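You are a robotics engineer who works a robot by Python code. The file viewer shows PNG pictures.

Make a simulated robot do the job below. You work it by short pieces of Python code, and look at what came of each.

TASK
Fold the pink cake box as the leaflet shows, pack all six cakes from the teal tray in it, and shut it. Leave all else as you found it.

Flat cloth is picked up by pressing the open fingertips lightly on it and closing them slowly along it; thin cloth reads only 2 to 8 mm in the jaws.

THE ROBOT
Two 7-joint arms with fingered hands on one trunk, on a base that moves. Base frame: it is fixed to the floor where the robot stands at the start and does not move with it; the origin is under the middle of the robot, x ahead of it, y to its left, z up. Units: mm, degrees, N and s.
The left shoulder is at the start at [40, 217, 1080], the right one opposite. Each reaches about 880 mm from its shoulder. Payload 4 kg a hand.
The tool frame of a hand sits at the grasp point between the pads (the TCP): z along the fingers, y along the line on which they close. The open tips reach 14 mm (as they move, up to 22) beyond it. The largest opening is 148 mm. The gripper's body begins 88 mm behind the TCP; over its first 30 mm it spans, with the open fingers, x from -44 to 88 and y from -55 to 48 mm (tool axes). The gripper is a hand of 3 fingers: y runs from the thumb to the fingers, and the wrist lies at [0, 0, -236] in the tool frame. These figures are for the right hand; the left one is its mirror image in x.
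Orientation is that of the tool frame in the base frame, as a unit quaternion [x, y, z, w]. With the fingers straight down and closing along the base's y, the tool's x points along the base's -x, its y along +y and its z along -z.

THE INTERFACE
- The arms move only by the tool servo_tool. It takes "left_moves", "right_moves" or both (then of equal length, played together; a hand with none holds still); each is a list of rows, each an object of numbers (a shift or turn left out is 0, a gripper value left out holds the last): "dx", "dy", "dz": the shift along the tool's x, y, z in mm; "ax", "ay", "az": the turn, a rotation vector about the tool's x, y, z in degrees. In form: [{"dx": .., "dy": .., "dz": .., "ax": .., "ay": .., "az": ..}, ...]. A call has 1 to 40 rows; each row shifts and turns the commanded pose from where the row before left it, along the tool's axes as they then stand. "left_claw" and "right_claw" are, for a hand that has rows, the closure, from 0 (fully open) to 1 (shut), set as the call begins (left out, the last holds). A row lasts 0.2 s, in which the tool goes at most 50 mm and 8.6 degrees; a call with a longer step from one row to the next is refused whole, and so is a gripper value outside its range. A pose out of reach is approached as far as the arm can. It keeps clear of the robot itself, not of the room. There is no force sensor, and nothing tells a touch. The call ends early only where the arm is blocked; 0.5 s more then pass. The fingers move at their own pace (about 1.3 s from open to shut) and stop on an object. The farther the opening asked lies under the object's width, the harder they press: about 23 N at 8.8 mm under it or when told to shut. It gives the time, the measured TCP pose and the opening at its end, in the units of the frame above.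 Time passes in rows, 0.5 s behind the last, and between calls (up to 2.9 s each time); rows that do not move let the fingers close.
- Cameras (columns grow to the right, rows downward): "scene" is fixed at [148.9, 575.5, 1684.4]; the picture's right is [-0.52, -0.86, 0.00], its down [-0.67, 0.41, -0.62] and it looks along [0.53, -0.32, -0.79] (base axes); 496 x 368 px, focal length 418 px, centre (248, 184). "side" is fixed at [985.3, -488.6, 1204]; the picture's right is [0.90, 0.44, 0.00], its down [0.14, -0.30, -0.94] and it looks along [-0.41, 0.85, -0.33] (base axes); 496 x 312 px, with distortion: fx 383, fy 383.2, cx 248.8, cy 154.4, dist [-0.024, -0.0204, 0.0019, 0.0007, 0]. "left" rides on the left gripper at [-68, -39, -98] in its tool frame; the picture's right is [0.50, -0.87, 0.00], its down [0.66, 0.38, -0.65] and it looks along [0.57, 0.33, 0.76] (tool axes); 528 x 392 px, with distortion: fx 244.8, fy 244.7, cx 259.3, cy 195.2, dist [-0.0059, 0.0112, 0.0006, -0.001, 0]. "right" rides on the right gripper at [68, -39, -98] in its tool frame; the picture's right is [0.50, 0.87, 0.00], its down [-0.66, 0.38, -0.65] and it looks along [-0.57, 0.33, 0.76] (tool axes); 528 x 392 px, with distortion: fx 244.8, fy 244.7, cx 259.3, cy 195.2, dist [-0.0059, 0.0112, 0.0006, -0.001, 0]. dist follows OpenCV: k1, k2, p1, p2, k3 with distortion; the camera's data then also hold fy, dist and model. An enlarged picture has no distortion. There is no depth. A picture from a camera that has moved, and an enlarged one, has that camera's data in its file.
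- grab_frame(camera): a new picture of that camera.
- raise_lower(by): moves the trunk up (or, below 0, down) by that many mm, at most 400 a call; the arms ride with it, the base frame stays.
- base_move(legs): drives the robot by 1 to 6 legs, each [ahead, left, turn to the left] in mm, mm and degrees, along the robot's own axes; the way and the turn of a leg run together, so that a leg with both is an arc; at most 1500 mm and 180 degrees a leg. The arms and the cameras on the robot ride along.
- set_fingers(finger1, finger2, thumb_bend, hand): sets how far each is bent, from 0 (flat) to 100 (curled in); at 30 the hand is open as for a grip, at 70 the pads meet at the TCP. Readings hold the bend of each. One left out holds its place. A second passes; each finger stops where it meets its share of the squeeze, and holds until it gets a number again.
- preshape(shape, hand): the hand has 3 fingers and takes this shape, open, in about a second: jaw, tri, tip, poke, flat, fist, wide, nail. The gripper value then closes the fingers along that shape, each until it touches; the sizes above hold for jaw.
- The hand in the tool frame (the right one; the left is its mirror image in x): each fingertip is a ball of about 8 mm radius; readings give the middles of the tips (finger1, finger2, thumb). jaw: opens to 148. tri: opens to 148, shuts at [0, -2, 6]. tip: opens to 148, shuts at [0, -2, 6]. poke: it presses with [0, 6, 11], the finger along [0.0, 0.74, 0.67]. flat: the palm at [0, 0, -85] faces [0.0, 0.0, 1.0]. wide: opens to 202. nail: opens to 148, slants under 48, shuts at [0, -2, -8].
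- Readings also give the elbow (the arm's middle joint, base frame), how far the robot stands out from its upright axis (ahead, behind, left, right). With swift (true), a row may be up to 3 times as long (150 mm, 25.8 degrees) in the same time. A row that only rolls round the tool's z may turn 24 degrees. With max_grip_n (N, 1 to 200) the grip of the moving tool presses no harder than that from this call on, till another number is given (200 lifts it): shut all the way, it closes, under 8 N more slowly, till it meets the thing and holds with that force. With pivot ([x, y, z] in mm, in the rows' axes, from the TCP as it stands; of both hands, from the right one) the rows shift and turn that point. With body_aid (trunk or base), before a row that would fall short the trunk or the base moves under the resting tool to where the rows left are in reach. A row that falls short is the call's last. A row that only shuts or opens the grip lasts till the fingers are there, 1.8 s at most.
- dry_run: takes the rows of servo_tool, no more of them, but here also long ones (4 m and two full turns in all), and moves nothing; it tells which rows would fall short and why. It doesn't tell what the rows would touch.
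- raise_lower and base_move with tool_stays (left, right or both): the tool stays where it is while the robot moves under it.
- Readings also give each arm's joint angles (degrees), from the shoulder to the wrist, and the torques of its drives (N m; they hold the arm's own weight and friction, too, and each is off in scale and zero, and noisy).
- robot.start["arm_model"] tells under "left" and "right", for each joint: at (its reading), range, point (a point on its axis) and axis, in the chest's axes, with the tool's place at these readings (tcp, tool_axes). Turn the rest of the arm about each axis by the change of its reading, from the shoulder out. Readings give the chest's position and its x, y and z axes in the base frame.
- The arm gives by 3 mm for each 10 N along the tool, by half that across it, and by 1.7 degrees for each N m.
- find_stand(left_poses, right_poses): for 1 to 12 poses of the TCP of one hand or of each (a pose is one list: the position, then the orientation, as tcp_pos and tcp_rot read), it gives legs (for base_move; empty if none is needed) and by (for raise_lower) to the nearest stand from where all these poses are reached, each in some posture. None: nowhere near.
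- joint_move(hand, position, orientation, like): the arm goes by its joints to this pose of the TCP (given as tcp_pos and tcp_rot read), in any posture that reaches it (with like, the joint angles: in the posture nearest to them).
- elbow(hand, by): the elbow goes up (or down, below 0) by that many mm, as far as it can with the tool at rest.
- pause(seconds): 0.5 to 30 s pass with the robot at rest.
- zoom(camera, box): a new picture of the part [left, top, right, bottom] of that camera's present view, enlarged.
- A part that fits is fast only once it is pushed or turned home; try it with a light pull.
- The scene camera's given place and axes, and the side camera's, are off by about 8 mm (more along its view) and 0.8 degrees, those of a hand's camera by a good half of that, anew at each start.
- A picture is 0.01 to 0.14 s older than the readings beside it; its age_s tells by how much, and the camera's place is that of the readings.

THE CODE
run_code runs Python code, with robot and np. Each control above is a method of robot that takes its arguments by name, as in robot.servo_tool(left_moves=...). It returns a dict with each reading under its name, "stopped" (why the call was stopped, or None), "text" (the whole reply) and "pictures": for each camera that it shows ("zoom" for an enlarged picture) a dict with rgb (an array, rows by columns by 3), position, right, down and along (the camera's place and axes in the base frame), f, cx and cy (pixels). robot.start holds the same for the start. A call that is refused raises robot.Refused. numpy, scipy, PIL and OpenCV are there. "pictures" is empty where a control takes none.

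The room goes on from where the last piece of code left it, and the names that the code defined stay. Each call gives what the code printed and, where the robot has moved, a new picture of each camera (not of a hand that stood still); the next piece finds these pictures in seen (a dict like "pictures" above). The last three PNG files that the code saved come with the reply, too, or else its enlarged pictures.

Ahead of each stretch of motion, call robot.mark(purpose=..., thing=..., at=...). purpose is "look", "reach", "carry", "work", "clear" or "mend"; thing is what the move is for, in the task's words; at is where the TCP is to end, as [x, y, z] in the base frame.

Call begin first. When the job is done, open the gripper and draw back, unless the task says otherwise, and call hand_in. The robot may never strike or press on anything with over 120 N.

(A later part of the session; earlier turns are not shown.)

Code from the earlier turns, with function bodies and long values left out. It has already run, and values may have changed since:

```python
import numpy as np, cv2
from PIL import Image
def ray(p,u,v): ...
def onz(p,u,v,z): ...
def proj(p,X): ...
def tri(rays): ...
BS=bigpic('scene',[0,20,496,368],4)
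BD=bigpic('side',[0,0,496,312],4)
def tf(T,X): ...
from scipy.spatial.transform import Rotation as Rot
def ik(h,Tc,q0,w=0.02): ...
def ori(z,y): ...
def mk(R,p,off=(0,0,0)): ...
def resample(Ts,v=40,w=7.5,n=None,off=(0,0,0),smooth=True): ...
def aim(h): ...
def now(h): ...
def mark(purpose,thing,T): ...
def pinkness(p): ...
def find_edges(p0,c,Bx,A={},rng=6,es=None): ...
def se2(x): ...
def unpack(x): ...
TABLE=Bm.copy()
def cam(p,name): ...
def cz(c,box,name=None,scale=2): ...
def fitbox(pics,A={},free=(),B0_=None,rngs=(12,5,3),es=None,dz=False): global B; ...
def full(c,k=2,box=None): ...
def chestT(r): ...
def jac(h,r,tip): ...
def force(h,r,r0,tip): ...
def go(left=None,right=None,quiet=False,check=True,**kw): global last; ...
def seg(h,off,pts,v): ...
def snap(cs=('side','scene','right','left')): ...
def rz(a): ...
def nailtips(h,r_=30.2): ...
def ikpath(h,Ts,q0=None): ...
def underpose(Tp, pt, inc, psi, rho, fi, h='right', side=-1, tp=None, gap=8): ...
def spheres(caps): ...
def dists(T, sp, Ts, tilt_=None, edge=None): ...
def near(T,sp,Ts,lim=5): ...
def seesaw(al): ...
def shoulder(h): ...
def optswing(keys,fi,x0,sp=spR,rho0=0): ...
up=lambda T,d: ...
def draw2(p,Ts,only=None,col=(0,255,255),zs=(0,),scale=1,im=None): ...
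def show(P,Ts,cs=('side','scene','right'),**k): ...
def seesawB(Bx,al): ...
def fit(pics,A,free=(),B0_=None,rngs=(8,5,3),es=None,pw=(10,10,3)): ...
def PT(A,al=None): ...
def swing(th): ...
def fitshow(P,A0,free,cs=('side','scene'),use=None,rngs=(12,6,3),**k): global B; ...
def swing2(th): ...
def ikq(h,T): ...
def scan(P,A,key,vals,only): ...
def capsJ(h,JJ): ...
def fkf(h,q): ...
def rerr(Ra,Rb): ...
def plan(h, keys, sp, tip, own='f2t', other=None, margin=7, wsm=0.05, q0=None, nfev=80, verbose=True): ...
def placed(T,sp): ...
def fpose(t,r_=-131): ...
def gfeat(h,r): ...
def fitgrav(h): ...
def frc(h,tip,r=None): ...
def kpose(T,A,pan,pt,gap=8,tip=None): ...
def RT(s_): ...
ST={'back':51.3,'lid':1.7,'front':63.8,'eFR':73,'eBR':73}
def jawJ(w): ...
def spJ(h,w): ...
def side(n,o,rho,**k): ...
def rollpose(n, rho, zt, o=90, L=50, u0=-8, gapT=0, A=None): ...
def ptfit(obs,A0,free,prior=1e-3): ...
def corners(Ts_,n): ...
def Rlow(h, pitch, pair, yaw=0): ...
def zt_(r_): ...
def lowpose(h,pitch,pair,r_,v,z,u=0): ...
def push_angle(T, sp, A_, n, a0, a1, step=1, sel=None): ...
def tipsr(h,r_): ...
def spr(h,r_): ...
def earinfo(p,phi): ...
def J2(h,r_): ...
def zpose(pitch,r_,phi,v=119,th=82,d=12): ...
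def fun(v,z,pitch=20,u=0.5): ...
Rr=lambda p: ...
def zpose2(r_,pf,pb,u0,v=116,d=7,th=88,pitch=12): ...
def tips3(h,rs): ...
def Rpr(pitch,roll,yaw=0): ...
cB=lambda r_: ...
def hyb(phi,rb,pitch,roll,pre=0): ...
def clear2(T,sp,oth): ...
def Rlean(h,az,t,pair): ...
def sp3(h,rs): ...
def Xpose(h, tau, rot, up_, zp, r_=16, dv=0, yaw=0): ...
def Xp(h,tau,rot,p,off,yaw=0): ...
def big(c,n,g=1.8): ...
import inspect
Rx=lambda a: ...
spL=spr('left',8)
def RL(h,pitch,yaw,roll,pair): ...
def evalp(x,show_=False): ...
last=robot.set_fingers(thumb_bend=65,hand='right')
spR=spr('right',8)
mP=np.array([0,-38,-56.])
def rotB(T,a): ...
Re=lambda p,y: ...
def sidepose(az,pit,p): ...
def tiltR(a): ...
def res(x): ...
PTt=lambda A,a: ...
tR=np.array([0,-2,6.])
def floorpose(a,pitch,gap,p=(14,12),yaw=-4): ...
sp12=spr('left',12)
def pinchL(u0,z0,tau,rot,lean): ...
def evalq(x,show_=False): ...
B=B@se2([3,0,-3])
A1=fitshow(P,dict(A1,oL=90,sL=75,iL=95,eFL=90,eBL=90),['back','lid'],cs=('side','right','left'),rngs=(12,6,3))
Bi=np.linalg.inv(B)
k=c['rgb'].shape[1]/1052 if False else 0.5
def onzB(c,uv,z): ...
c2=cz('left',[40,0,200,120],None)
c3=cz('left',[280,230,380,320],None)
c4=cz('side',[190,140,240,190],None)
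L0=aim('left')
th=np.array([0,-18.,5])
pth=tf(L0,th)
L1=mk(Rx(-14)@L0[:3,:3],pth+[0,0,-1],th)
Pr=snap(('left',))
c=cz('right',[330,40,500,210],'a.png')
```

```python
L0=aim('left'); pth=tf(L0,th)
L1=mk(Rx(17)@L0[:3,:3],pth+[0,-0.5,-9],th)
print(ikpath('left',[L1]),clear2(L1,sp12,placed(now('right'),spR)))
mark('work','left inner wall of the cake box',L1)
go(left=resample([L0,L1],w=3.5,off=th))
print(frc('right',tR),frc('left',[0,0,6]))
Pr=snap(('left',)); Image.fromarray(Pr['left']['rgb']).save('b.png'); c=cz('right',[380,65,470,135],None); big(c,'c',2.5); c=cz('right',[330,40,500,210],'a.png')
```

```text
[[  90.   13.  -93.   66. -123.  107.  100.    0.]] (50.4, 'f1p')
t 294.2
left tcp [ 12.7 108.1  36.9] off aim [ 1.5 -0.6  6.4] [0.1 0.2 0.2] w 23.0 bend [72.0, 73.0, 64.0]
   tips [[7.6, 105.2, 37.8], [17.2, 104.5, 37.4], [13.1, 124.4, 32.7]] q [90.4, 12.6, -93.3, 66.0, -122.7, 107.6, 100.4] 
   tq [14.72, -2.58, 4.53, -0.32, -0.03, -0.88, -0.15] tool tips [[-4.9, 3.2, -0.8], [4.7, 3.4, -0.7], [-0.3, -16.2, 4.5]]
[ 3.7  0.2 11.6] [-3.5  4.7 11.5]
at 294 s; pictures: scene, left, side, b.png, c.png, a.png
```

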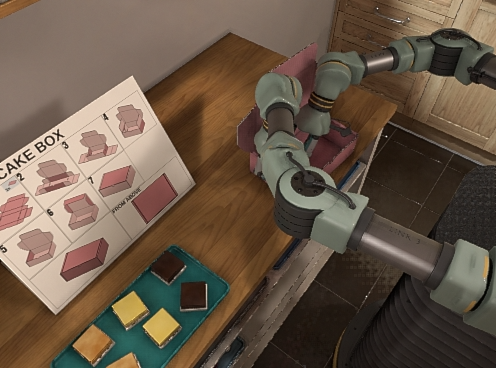

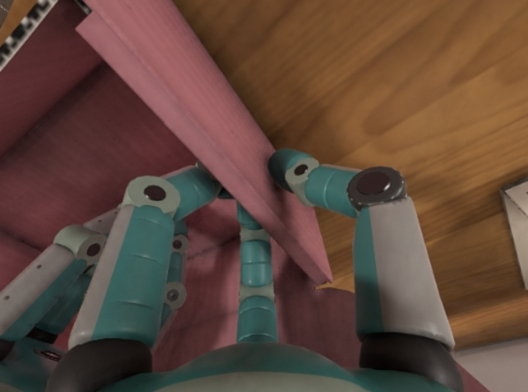

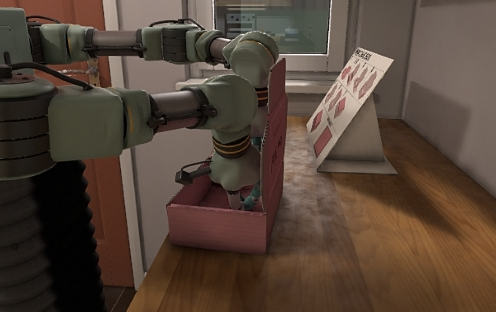

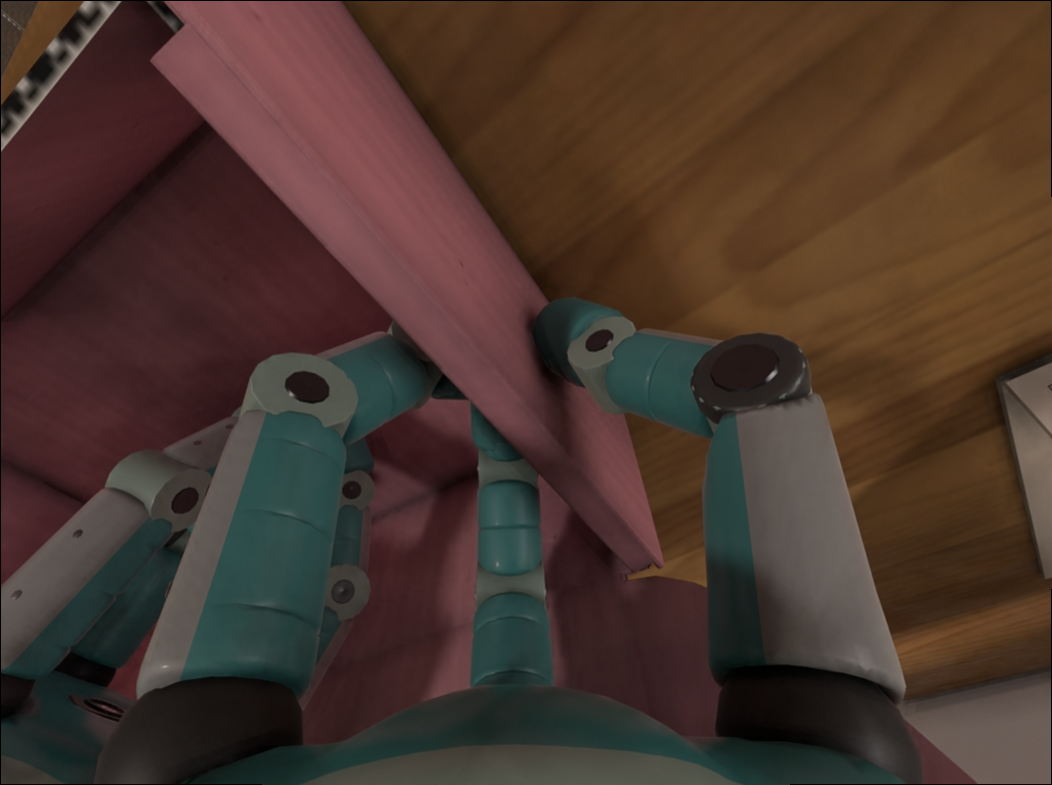

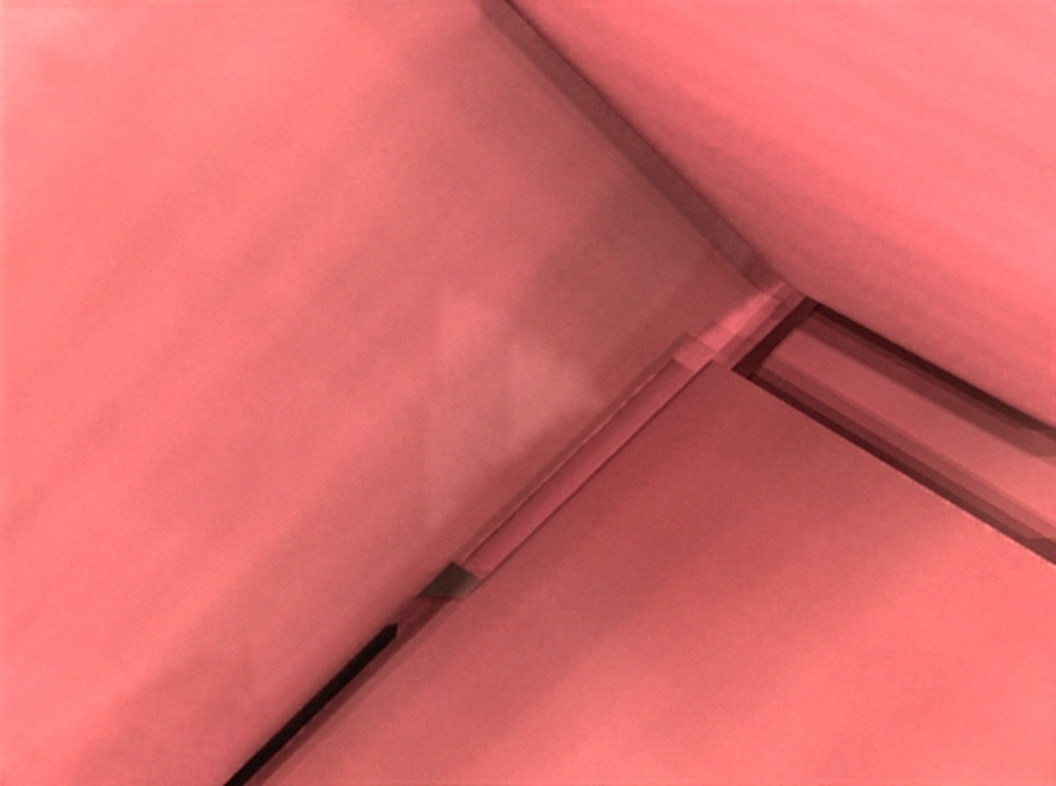

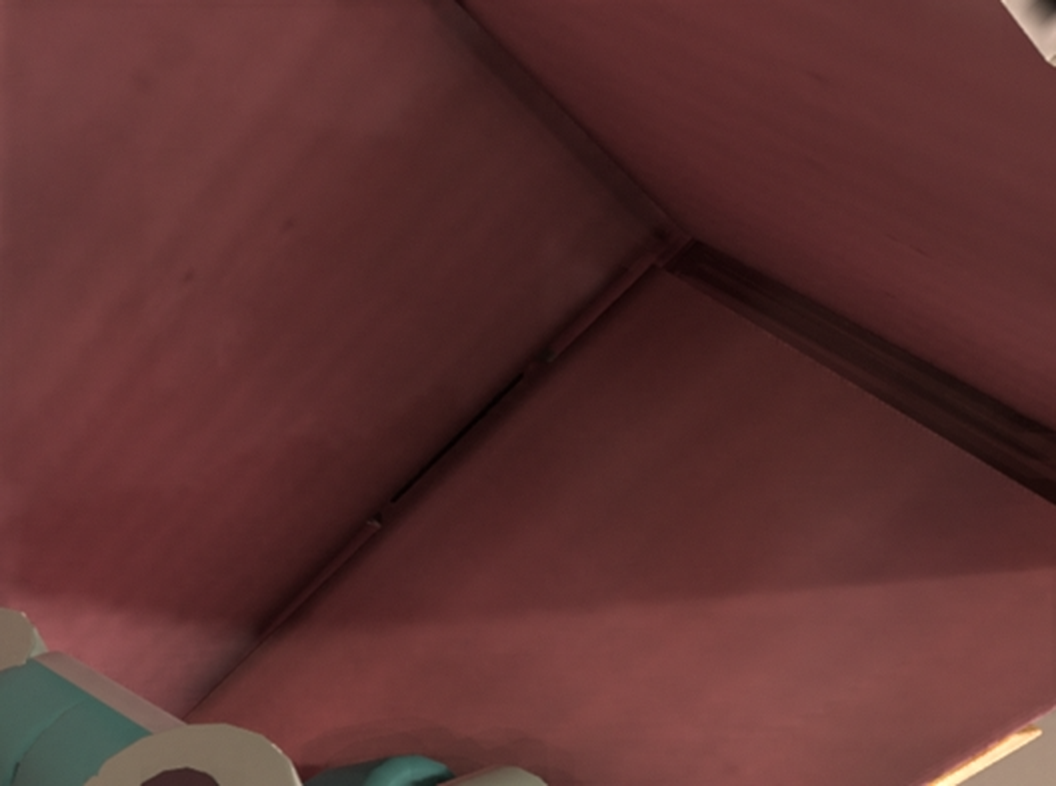

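```python
A1.update(sL=82,iL=98); TsA=PT(A1); oth=placed(now('right'),spR)
L0=aim('left'); Ln=now('left')
La=mk(L0[:3,:3],[11,110,38]); Lb=mk(Rx(-8)@L0[:3,:3],[8,114,98])
Lq=mk(RL('left',22,10,0,(2,)),[-8,108,80],mP)
print(Lq[:3,3],near(Lq,spL,TsA,4),clear2(Lq,spL,oth),clear2(up(Lq,[0,0,-8]),spL,oth))
p1=resample([L0,La,Lb],v=[6,22]); p2=resample([Lb,mk(RL('left',45,6,0,(2,)),[4,84,116]),up(Lq,[0,8,14]),up(Lq,[0,0,5]),up(Lq,[0,0,-24])],v=[30,20,12,6])
for T in p1: print(T[:3,3].round(0),near(T,spr('left',24),TsA,3),clear2(T,spr('left',24),oth))
for T in p2: print('2',T[:3,3].round(0),near(T,spr('left',16),TsA,3),clear2(T,spL,oth))
print(ikpath('left',(p1+p2)[::3]))
```

```text
[ 3.49 42.85 94.26] {('f2p', 'oL'): 3.2, ('f2p', 'sL'): -0.0, ('f2p', 'iL'): -0.0} (21.8, 'f0t') (18.9, 'f0t')
[ 11. 109.  31.] {('f0t', 'iL'): 2.6} (46.5, 'f1p')
[ 11. 110.  36.] {('f0t', 'iL'): 1.7} (48.7, 'f1p')
[ 11. 111.  47.] {('f0t', 'iL'): 0.7, ('f1t', 'iL'): 2.8} (54.2, 'f1m')
[ 10. 112.  69.] {('f0t', 'sL'): 0.2, ('f1t', 'sL'): 2.5, ('f0t', 'iL'): -0.5, ('f1t', 'iL'): 1.7} (60.8, 'f1m')
[  8. 114.  98.] {} (74.9, 'f1m')
2 [  8. 114.  98.] {} (83.7, 'f1m')
2 [  7. 111. 104.] {} (84.7, 'f0t')
2 [  6. 106. 109.] {} (82.3, 'f0t')
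2 [  5. 101. 112.] {} (78.6, 'f0t')
2 [  5.  95. 115.] {} (73.8, 'f0t')
2 [  4.  88. 116.] {} (68.1, 'f0t')
2 [  4.  80. 116.] {} (61.4, 'f0t')
2 [  4.  70. 114.] {} (52.0, 'f0t')
2 [  4.  59. 111.] {} (41.4, 'f0t')
2 [  3.  49. 107.] {('f2p', 'sL'): 2.7, ('f2p', 'iL'): 2.7} (32.1, 'f0t')
2 [ 3. 43. 98.] {('f2p', 'oL'): 2.5, ('f2p', 'sL'): -1.6, ('f2p', 'iL'): -1.6} (23.5, 'f0t')
2 [ 3. 43. 91.] {('f2p', 'oL'): -3.2, ('f2p', 'sL'): -6.8, ('f2p', 'iL'): -6.8} (20.8, 'f0t')
2 [ 3. 43. 85.] {('f2p', 'eFL'): 0.7, ('f2p', 'oL'): -9.0, ('f2p', 'sL'): -11.8, ('f2p', 'iL'): -12.4} (18.3, 'f0t')
2 [ 3. 43. 79.] {('f2p', 'eFL'): -4.3, ('f2p', 'oL'): -11.1, ('f2p', 'sL'): -9.7, ('f2p', 'iL'): -12.4} (16.2, 'f0t')
2 [ 3. 43. 74.] {('f2p', 'eFL'): -7.7, ('f2p', 'oL'): -11.1, ('cam', 'oL'): 2.2, ('f2p', 'sL'): -6.7, ('f2p', 'iL'): -12.4} (14.3, 'f0t')
2 [ 3. 43. 70.] {('f2p', 'eFL'): -10.7, ('f2p', 'eBL'): 1.5, ('f2p', 'oL'): -11.1, ('cam', 'oL'): 1.0, ('f2p', 'sL'): -3.3, ('cam', 'sL'): 2.5, ('f2p', 'iL'): -12.4} (12.9, 'f0t')
[[  89.   13.  -93.   65. -123.  107.  100.    0.]
 [  92.   16.  -90.   68. -120.  108.   98.    0.]
 [  91.   21.  -83.   70. -115.  106.   99.    0.]
 [  81.   28.  -69.   75. -106.   96.  105.    0.]
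 [  67.   30.  -55.   80.  -98.   82.  107.    0.]
 [  56.   28.  -47.   81.  -92.   73.  105.    0.]
 [  55.   27.  -48.   80.  -92.   72.  103.    0.]]
at 294 s; pictures: none, as the robot has not moved
```

```python
L0=aim('left'); La=mk(L0[:3,:3],[11,107,33]); Lb=mk(Rx(-6)@L0[:3,:3],[8,108,98])
p1=resample([L0,La],n=2)+resample([La,Lb],v=24)[1:]
p2=resample([Lb,mk(RL('left',45,6,0,(2,)),[4,84,118]),up(Lq,[0,8,16]),up(Lq,[0,0,5]),up(Lq,[0,0,-24])],v=[30,20,12,6])
mark('clear','left wall of the cake box',Lb)
go(left=p1,left_claw=0.76,quiet=True)
c=cz('right',[330,40,500,210],None); big(c,'a',1.6)
```

```text
at 296 s; pictures: scene, left, side, a.png
```

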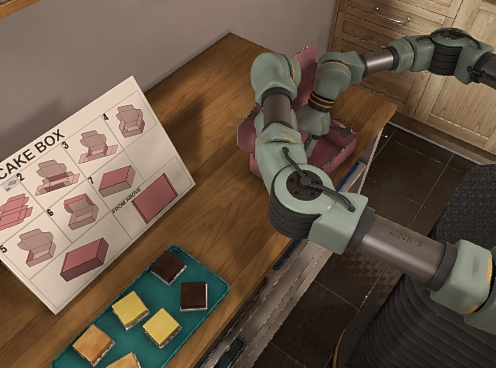

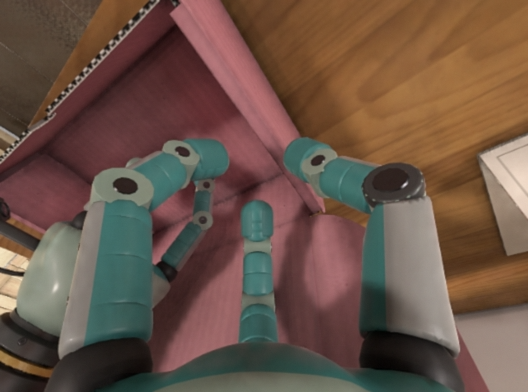

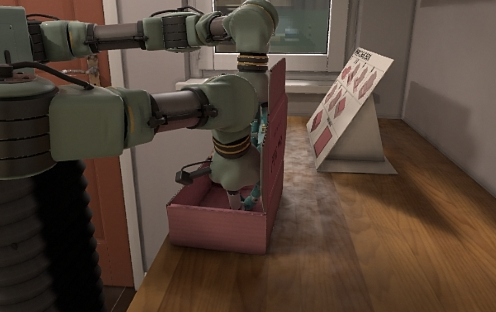

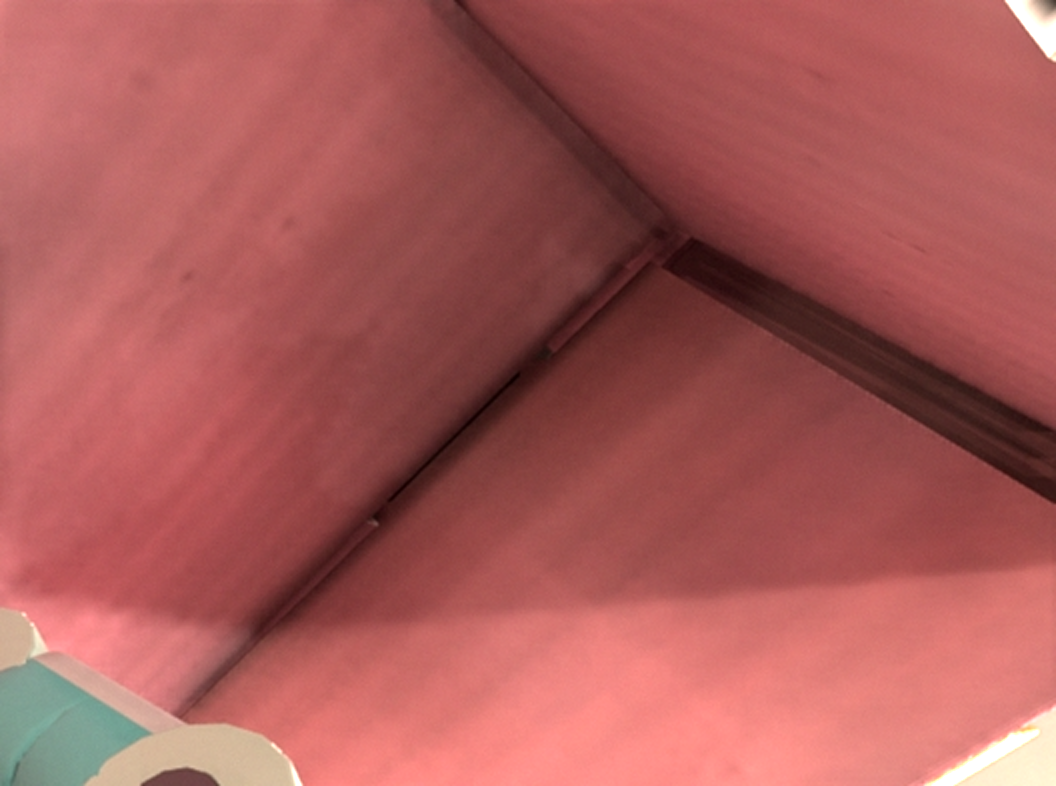

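```python
mark('work','left wall top of the cake box',p2[-1])
go(left=p2,left_claw=1.0); print(frc('right',tR),frc('left',mP))
c=cz('right',[330,40,500,210],None); big(c,'a',1.6); c=cz('side',[150,130,290,260],'c.png')
```

```text
t 299.9
left tcp [ 3.4 40.6 85.8] off aim [-0.  -2.2 15.6] [ 2.9 -0.5  0. ] w 0.0 bend [70.0, 70.0, 70.0]
   tips [[-0.5, 32.6, 86.6], [10.1, 34.1, 86.6], [3.9, 37.0, 79.6]] q [56.0, 26.8, -47.5, 81.6, -96.6, 73.6, 105.9] 
   tq [0.37, 6.62, -4.31, -3.7, -3.28, 1.33, 0.06] tool tips [[-5.3, 3.8, 6.2], [5.4, 3.8, 6.6], [-0.3, -4.1, 5.9]]
[ 3.9  0.4 10.5] [ 1.3 -3.4 32.3]
at 300 s; pictures: scene, left, side, a.png, c.png
```

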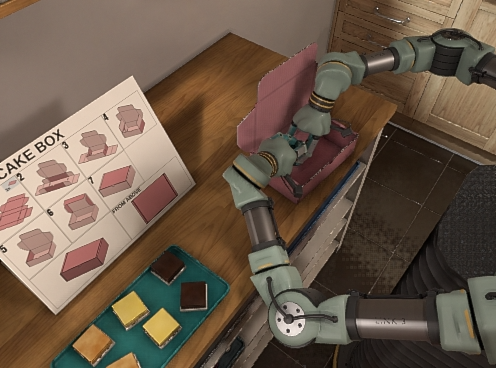

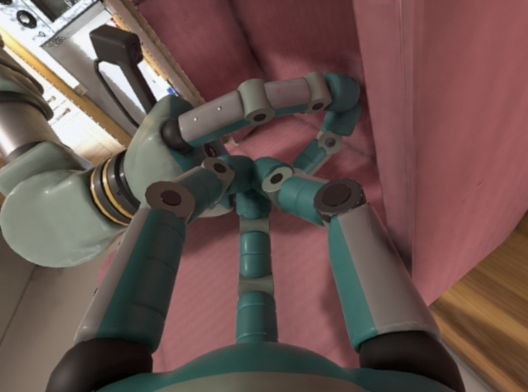

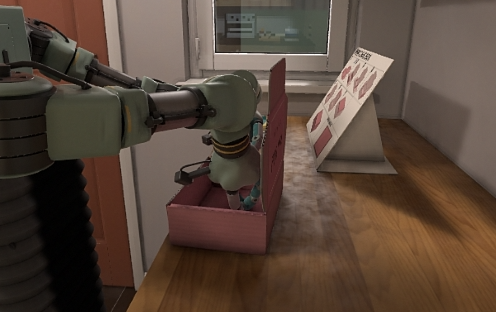

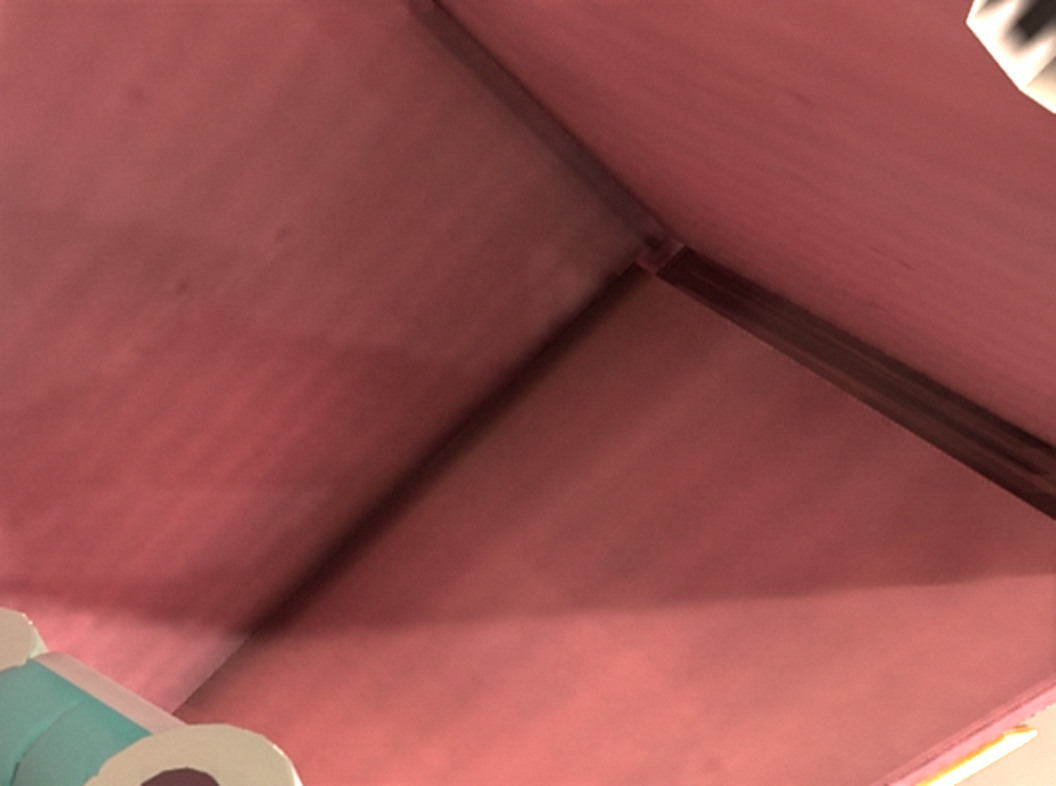

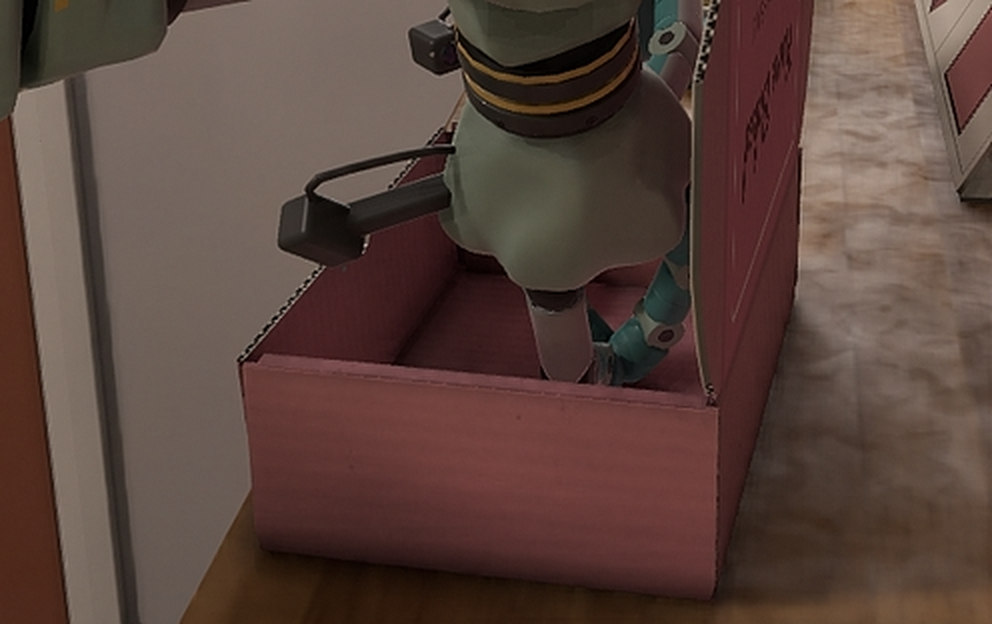

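```python
A1.update(sL=90,iL=90); ST.update(oL=90,sL=90,iL=90,eFL=90)
cs1=cz('scene',[120,235,240,368],None); big(cs1,'a',1.3)
cs2=cz('scene',[45,270,175,368],None); big(cs2,'b',1.3)
cd=cz('side',[220,105,300,160],None); big(cd,'c',1.5)
print(cs1['rgb'].shape,cs2['rgb'].shape,cd['rgb'].shape); print(type(BS),type(BD))
```

```text
(368, 496, 3) (368, 496, 3) (312, 496, 3)
<class 'dict'> <class 'dict'>
at 300 s; pictures: a.png, b.png, c.png
```

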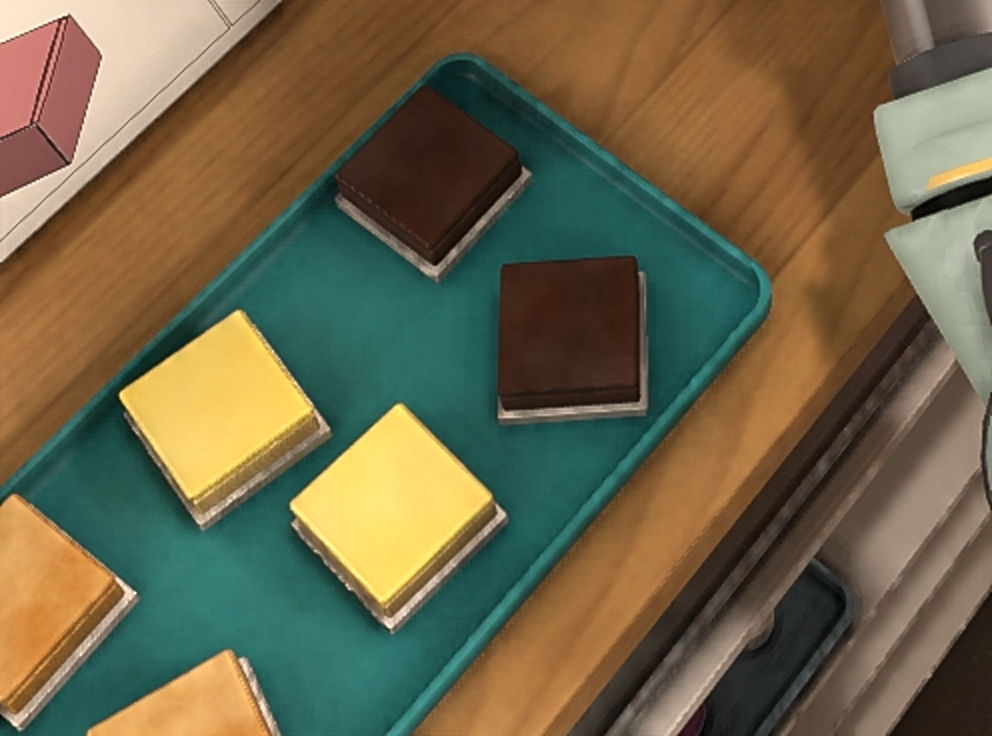

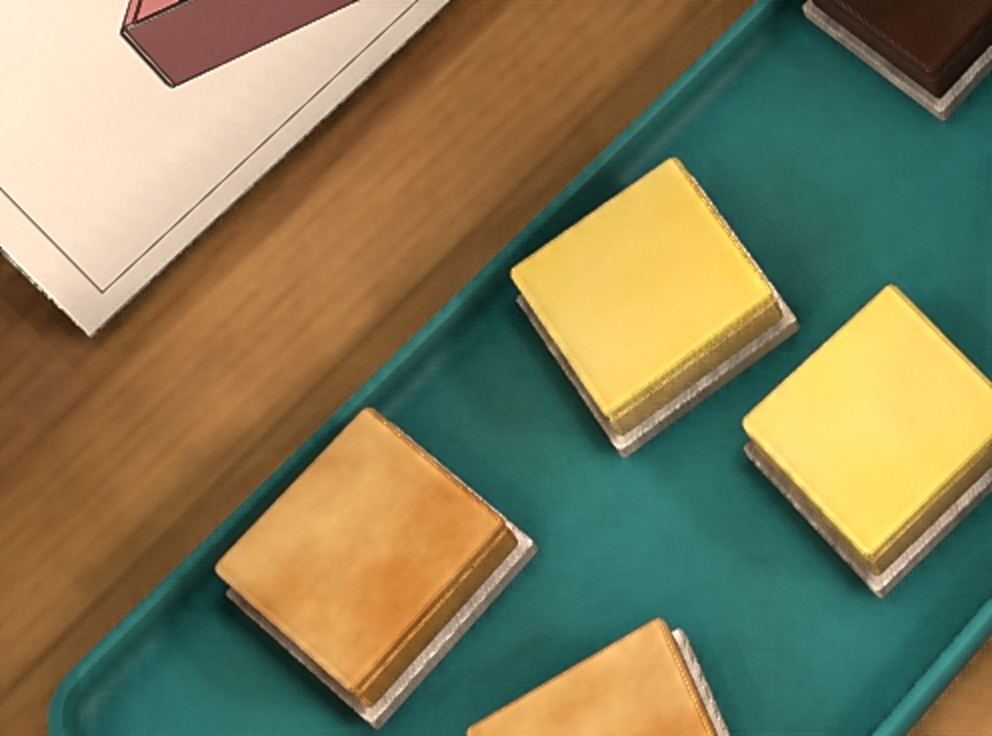

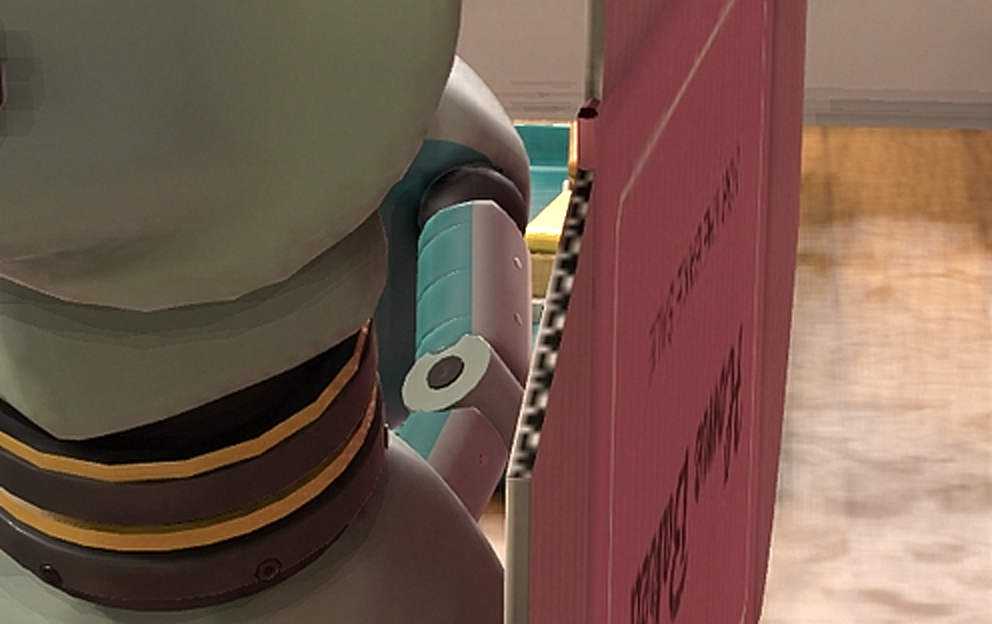

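```python
bd=cam(BD,'side'); print(bd['rgb'].shape)
pts=proj(bd,tf(TABLE,[[-130,360,0],[60,360,0],[60,720,40],[-130,720,40]])); print(pts.round(0))
x0,y0=(pts.min(0)-10).astype(int); x1,y1=(pts.max(0)+10).astype(int); print(x0,y0,x1,y1)
im=bd['rgb'][max(y0,0):y1,max(x0,0):x1]; k=3
Image.fromarray(np.clip(cv2.resize(im,None,fx=k,fy=k,interpolation=cv2.INTER_CUBIC)*1.5,0,255).astype(np.uint8)).save('a.png'); print(im.shape)
```

```text
(1252, 1992, 3)
[[ 892.  599.]
 [1161.  606.]
 [1155.  439.]
 [ 949.  434.]]
881 424 1171 616
(192, 290, 3)
at 300 s; pictures: a.png
```

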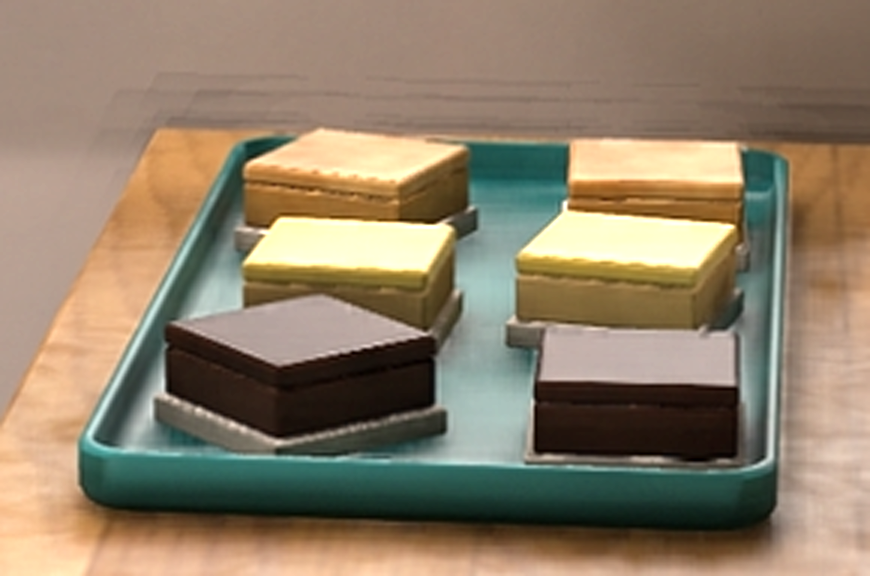

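```python
Ti=np.linalg.inv(TABLE)
def onzT(c,uv,z):
    o,d=ray(c,*uv); o=tf(Ti,o); d=Ti[:3,:3]@d; return o+d*(z-o[2])/d[2]
sd=lambda x,y:(881+(x+.5)/3-.5,424+(y+.5)/3-.5)
h2=lambda x,y:((x+.5)/2-.5,(y+.5)/2-.5)
CS={'cN':(cs1,[(500,263),(636,257),(639,386),(500,396)]),'cF':(cs1,[(426,85),(518,151),(432,247),(336,177)]),
'yN':(cs1,[(399,403),(493,494),(387,604),(290,508)]),'yF':(cs2,[(674,157),(776,290),(611,415),(510,272)]),'tF':(cs2,[(369,407),(505,521),(357,697),(215,570)])}
SD={'cN':[(166,326),(280,368),(436,337),(322,293)],'cF':[(535,383),(738,389),(738,332),(543,325)],'yN':[(243,262),(425,274),(456,223),(279,216)],'yF':[(514,256),(696,276),(738,224),(563,211)],'tF':[(568,178),(744,183),(741,142),(571,139)]}
for n,(c,uv) in CS.items():
    o=[]
    for p in uv:
        best=min((tri([ray(c,*h2(*p)),ray(bd,*sd(*q))]) for q in SD[n]),key=lambda r:r[1][0]+abs(tf(Ti,r[0])[2]-28)*0.3); o.append(np.r_[tf(Ti,best[0]),best[1][0]].round(1).tolist())
    print(n,o)
# heights along the near chocolate's corners
for nm,(x,y0_,y1_) in {'cake side front':(280,368,438),'board right':(446,408,431),'tray rim':(400,462,520)}.items():
    X=tf(TABLE,[-60,400,15]); dist=np.linalg.norm(X-bd['position']); print(nm,(y1_-y0_)/3*np.dot(X-bd['position'],bd['along'])/bd['f']/0.95)
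```

```text
cN [[-39.1, 435.8, 26.9, 0.7], [-76.0, 404.1, 26.9, 0.4], [-108.5, 440.6, 26.2, 0.5], [-72.1, 473.0, 26.6, 0.5]]
cF [[35.0, 398.4, 26.3, 0.2], [-13.2, 398.1, 26.8, 0.3], [-14.0, 446.3, 27.2, 0.3], [34.7, 447.2, 26.4, 0.3]]
yN [[-46.3, 496.2, 26.3, 0.4], [-94.7, 500.2, 27.2, 0.2], [-90.8, 548.8, 26.9, 0.6], [-42.1, 545.5, 26.9, 0.4]]
yF [[24.3, 505.3, 25.0, 0.5], [-24.1, 515.1, 26.5, 0.3], [-13.6, 563.3, 26.4, 0.3], [34.6, 553.3, 26.5, 0.0]]
tF [[36.1, 598.6, 26.6, 0.1], [-13.2, 597.2, 27.3, 0.0], [-15.2, 646.5, 26.2, 0.9], [34.9, 647.8, 26.3, 0.3]]
cake side front 17.844305879602384
board right 5.863129074726499
tray rim 14.78528201452769
at 300 s; pictures: none, as the robot has not moved
```

```python
def sq(pts):
    pts=np.array(pts)[:,:2]; c=pts.mean(0); a=np.degrees(np.angle(np.mean([np.exp(4j*np.arctan2(*(pts[(i+1)%4]-pts[i])[::-1])) for i in range(4)])))/4
    return np.r_[c,a,np.mean([np.linalg.norm(pts[(i+1)%4]-pts[i]) for i in range(4)])]
CK={n:sq([onzT(c,h2(*p),26.7) for p in uv]) for n,(c,uv) in CS.items()}
CK['tN']=sq([onzT(bd,sd(*p),26.7) for p in [(243,163),(398,184),(469,148),(322,129)]])
print({k:v.round(1).tolist() for k,v in CK.items()}); print(onzT(cs2,h2(661,618),26.7))
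print('robot',tf(Ti,np.r_[last['robot x, y, heading'][:2],0])[:2].round(0),last['robot x, y, heading'])
print(tf(Ti@B,shoulder('left')).round(0),tf(Ti@B,shoulder('right')).round(0))
def ikT(h,Ts,shift,q0=None):
    # Ts in the TABLE frame; base shifted by shift (TABLE u,v,z)
    Ci=np.linalg.inv(up(Ti@chestT(last),shift)); q=np.array(last[h+'_joint angles']) if q0 is None else np.array(q0,float); out=[]
    for T in Ts: q,e=ik(h,Ci@T,q); out.append(np.r_[q.round(0),round(e,1)])
    return np.array(out)
Rdown=lambda yaw: rz(yaw)@ori([0,0,-1],[1,0,0])
BT=Ti@B
for sh in ([125,10,0],[150,20,0]):
    seq=[mk(RL('left',50,0,0,(2,)),[-60,200,120]),mk(Rdown(-45),[-70,440,120])]+[mk(Rdown(CK[n][2]),[CK[n][0]-6,CK[n][1],24]) for n in ('cF','yF','tF','tN','yN')]+[mk(Rdown(0),[-30,200,130]),BT@mk(Rdown(0),[39,45,22]),BT@mk(Rdown(0),[39,-45,22]),BT@mk(Rx(-30)@Rdown(0),[26,-70,38]),BT@mk(Rx(30)@Rdown(0),[26,70,38])]
    print(sh); print(ikT('left',seq,sh))
```

```text
{'cN': [-74.1, 438.4, 41.4, 49.6], 'cF': [10.4, 422.5, 1.0, 48.1], 'yN': [-68.6, 522.6, -4.0, 48.9], 'yF': [5.2, 534.4, -11.7, 49.1], 'tF': [10.3, 622.5, 2.3, 49.6], 'tN': [-74.6, 620.5, -23.1, 48.3]}
[-60.65 590.12  26.7 ]
robot [-614.   27.] [141.5, -94.0, 21.3]
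[-582.  238.  291.] [-581. -195.  291.]
[125, 10, 0]
[[  63.    56.   -51.   113.  -101.    94.   115.     0. ]
 [  85.    69.   -72.   107.  -135.   131.   125.     0. ]
 [  68.    57.   -62.    92.  -144.   123.   169.     0. ]
 [  70.    64.   -64.    78.  -139.   117.   141.     0. ]
 [  73.    62.   -65.    57.  -141.   115.   137.     0. ]
 [  66.    78.   -65.    81.  -130.   110.   123.     0. ]
 [  63.    75.   -62.    98.  -134.   113.   160.     0. ]
 [  79.    33.   -58.   101.  -162.   162.   170.    25. ]
 [  73.     4.   -66.    71.  -162.   145.   170.    54.8]
 [  78.   -15.   -69.    46.  -162.   141.   170.    60.1]
 [  55.    -4.   -36.    75.  -162.   134.   170.    58.4]
 [  88.    -9.   -99.    61.  -162.   158.   170.    46. ]]
[150, 20, 0]
[[  61.    57.   -50.   119.  -102.    92.   120.     0. ]
 [  83.    72.   -69.   113.  -134.   132.   129.     0. ]
 [  62.    58.   -55.    99.  -149.   129.   170.     0. ]
 [  62.    66.   -56.    87.  -143.   121.   143.     0. ]
 [  65.    66.   -56.    68.  -144.   119.   140.     0. ]
 [  56.    82.   -57.    89.  -130.   109.   127.     0. ]
 [  54.    78.   -54.   105.  -134.   114.   163.     0. ]
 [  76.    33.   -56.   106.  -162.   162.   170.    37.5]
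 [  73.     4.   -66.    73.  -162.   148.   170.    64.5]
 [  77.   -16.   -70.    48.  -162.   144.   170.    69.3]
 [  53.    -4.   -37.    79.  -162.   135.   170.    68. ]
 [  89.   -10.   -99.    63.  -162.   162.   170.    53.2]]
at 300 s; pictures: none, as the robot has not moved
```

```python
def cakeD(T,sp,ck,ztop):
    X=tf(T,sp[0]); Q=(X-[ck[0],ck[1],0])@rz(ck[2]); o=[]
    for hw,z0,z1 in ((24.5,ztop-18,ztop),(27,ztop-24,ztop-18)):
        d=np.abs(Q-[0,0,(z0+z1)/2])-[hw,hw,(z1-z0)/2]; o.append(np.linalg.norm(np.maximum(d,0),axis=1)+np.minimum(d.max(1),0)-sp[1])
    d=np.minimum(*o); return round(float(d.min()),1),str(sp[2][d.argmin()])
def grasp(ck,yaw,zt,ytool,tilt_):
    # hand over a cake: tool y points to azimuth yaw; wrist leans to the thumb side by tilt_; finger tips at height zt
    R=Rdown(yaw)@Rot.from_euler('x',-tilt_,degrees=True).as_matrix()
    if (R@[0,0,-1])@(Rdown(yaw)@[0,1,0])*tilt_>0: R=Rdown(yaw)@Rot.from_euler('x',tilt_,degrees=True).as_matrix()
    p=np.r_[ck[:2],zt]+Rdown(yaw)@[0,18.75-ytool,0]; return mk(R,p,[0,18.75,6])
print('rim',[onzT(cs1,h2(*p),12).round(0).tolist() for p in [(300,192),(620,155),(640,452),(150,345)]])
SH=[135,15,0]; sp44=spr('left',44); sp42=spr('left',42); Abox=dict(A1,sL=90,iL=90); TsB_=PT(Abox); TsB_={k:v for k,v in TsB_.items() if k[0]!='e'}
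ORD=[('cN',131.4,(45.5,-44),11,4),('tN',66.9,(45.5,44),11,4),('yF',78.3,(45.5,0),11,4),('cF',91,(-10.5,-44),7,0),('tF',92.3,(-10.5,44),7,0),('yN',86,(-10.5,0),7,0)]
left_=dict(CK); placed_=[]; q=[60,60,-55,100,-140,120,-120]
def pushposes(Tpl,sg,rs,dv,a=40,du=0):
    i=0 if sg>0 else 1; tp_=tips3('left',rs)[i]; p=tf(Tpl,tp_); R=Rx(sg*a)@Tpl[:3,:3]
    p1=np.array([p[0]+du,p[1],16]); return [mk(R,p1,tp_),mk(R,p1+[0,sg*dv,0],tp_)],tp_
for n,yaw,cell,yt,ti in ORD:
    G_=grasp(CK[n],yaw,21.5,yt,ti); del left_[n]
    print(n,'pick',G_[:3,3].round(0),tf(G_,tipsr('left',44)).round(0).tolist(),{k:cakeD(G_,sp44,v,26.7) for k,v in left_.items() if cakeD(G_,sp44,v,26.7)[0]<8})
    Pl_=grasp(np.r_[cell,0],0,18.8,yt,ti); rs=[42,42,42] if ti else [42,42,26]; s_=sp3('left',rs)
    print('   place',near(Pl_,s_,TsB_,3),[cakeD(Pl_,s_,c_,24) for c_ in placed_ if cakeD(Pl_,s_,c_,24)[0]<8])
    seq=[G_,BT@Pl_]
    if cell[1]:
        sg=np.sign(cell[1]); pp,tp_=pushposes(Pl_,sg,rs,33,du=-(21-yt)+2)
        for T in pp: print('   push',tf(T,tp_).round(0),near(T,s_,TsB_,3),[cakeD(T,s_,c_,24) for c_ in placed_ if cakeD(T,s_,c_,24)[0]<8])
        seq+=[BT@T for T in pp]
    placed_.append([cell[0],np.sign(cell[1])*73,0]); print(ikT('left',seq,SH,q))
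```

```text
rim [[48.0, 456.0, 12.0], [-39.0, 371.0, 12.0], [-121.0, 455.0, 12.0], [47.0, 532.0, 12.0]]
cN pick [-67. 430.  26.] [[-53.0, 472.0, 22.0], [-110.0, 421.0, 22.0], [-38.0, 397.0, 17.0]] {}
   place {('f0p', 'back'): 1.7, ('f0m', 'back'): 2.6, ('f1p', 'back'): 1.7, ('f1m', 'back'): 2.6, ('f0p', 'lid'): 1.4, ('f0m', 'lid'): 2.4, ('f1p', 'lid'): 1.4, ('f1m', 'lid'): 2.4, ('f0p', 'sR'): 1.2, ('f0m', 'sR'): 2.2, ('f0p', 'iR'): 1.2, ('f0m', 'iR'): 2.2} []
   push [47. -8. 16.] {} []
   push [ 47. -41.  16.] {} []
[[  53.   62.  -46.  110. -157.  140.  -63.    0.]
 [  78.   -2.  -81.   85. -148.  121. -143.    0.]
 [  54.   15.  -52.  104. -139.   99. -144.    0.]
 [  55.   10.  -54.  101. -141.   99. -142.    0.]]
tN pick [-79. 610.  26.] [[-35.0, 616.0, 22.0], [-105.0, 646.0, 22.0], [-96.0, 570.0, 17.0]] {'yN': (5.3, 'f2m'), 'tF': (6.2, 'f0m')}
   place {('f0p', 'back'): 1.7, ('f0m', 'back'): 2.6, ('f1p', 'back'): 1.7, ('f1m', 'back'): 2.6, ('f0p', 'lid'): 1.4, ('f0m', 'lid'): 2.4, ('f1p', 'lid'): 1.4, ('f1m', 'lid'): 2.4, ('f1p', 'sL'): 1.2, ('f1m', 'sL'): 2.2, ('f1p', 'iL'): 1.2, ('f1m', 'iL'): 2.2} []
   push [47.  8. 16.] {('cam', 'sR'): 2.1, ('cam', 'iR'): 2.1} []
   push [47. 41. 16.] {} []
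[[  56.   80.  -55.   91. -135.  110. -140.    0.]
 [  78.   12.  -80.   97. -145.  120. -144.    0.]
 [  95.  -16. -111.   72. -144.  140. -156.    0.]
 [  95.  -10. -110.   79. -145.  140. -154.    0.]]
yF pick [  3. 523.  26.] [[45.0, 537.0, 22.0], [-30.0, 553.0, 22.0], [-6.0, 481.0, 17.0]] {'yN': (5.6, 'f1t')}
   place {('f0p', 'back'): 1.7, ('f0m', 'back'): 2.6, ('f1p', 'back'): 1.7, ('f1m', 'back'): 2.6, ('f0p', 'lid'): 1.4, ('f0m', 'lid'): 2.4, ('f1p', 'lid'): 1.4, ('f1m', 'lid'): 2.4} [(0.0, 'f0t'), (0.0, 'f1t')]
[[  66.   63.  -60.   86. -147.  122. -125.    0.]
 [  78.    5.  -80.   91. -147.  121. -143.    0.]]
cF pick [ 11. 416.  28.] [[48.0, 438.0, 22.0], [-28.0, 437.0, 22.0], [11.0, 372.0, 22.0]] {}
   place {('f2p', 'front'): -2.2, ('f2m', 'front'): -1.2, ('f0p', 'sR'): 1.1, ('f0m', 'sR'): 2.1, ('f0p', 'iR'): 1.1, ('f0m', 'iR'): 2.1} [(6.3, 'f0m'), (6.3, 'f1m')]
   push [-8. -8. 16.] {('f2p', 'front'): -3.0, ('f2m', 'front'): -8.7, ('f2t', 'front'): 0.5} []
   push [ -8. -41.  16.] {('f2p', 'front'): -3.0, ('f2m', 'front'): -8.7, ('f2t', 'front'): 0.5} []
[[  65.   55.  -57.   94. -149.  128. -102.    0.]
 [  78.   -1.  -81.   94. -145.  124. -137.    0.]
 [  52.   17.  -53.  113. -138.  102. -139.    0.]
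 [  53.   12.  -55.  111. -140.  101. -136.    0.]]
tF pick [ 11. 616.  28.] [[48.0, 639.0, 22.0], [-28.0, 636.0, 22.0], [12.0, 572.0, 22.0]] {}
   place {('f2p', 'front'): -2.2, ('f2m', 'front'): -1.2, ('f1p', 'sL'): 1.1, ('f1m', 'sL'): 2.1, ('f1p', 'iL'): 1.1, ('f1m', 'iL'): 2.1} [(6.3, 'f1m'), (6.3, 'f0m')]
   push [-8.  8. 16.] {('f2p', 'front'): -3.0, ('f2m', 'front'): -8.7, ('f2t', 'front'): 0.5, ('cam', 'front'): -4.2, ('cam', 'sR'): 1.5, ('cam', 'iR'): 1.5} []
   push [-8. 41. 16.] {('f2p', 'front'): -3.0, ('f2m', 'front'): -8.7, ('f2t', 'front'): 0.5, ('cam', 'front'): -4.2} []
[[  69.   63.  -58.   62. -145.  119. -132.    0.]
 [  77.   13.  -80.  105. -143.  124. -139.    0.]
 [  95.  -15. -109.   82. -140.  144. -148.    0.]
 [  95.   -9. -109.   88. -141.  143. -147.    0.]]
yN pick [-69. 516.  28.] [[-30.0, 535.0, 22.0], [-106.0, 540.0, 22.0], [-72.0, 472.0, 22.0]] {}
   place {('f2p', 'front'): -2.2, ('f2m', 'front'): -1.2} [(6.5, 'f0m'), (6.5, 'f1m'), (-0.2, 'f0t'), (-0.2, 'f1t')]
[[  55.   74.  -52.  101. -138.  119. -111.    0.]
 [  78.    6.  -82.  100. -142.  122. -136.    0.]]
at 300 s; pictures: none, as the robot has not moved
```

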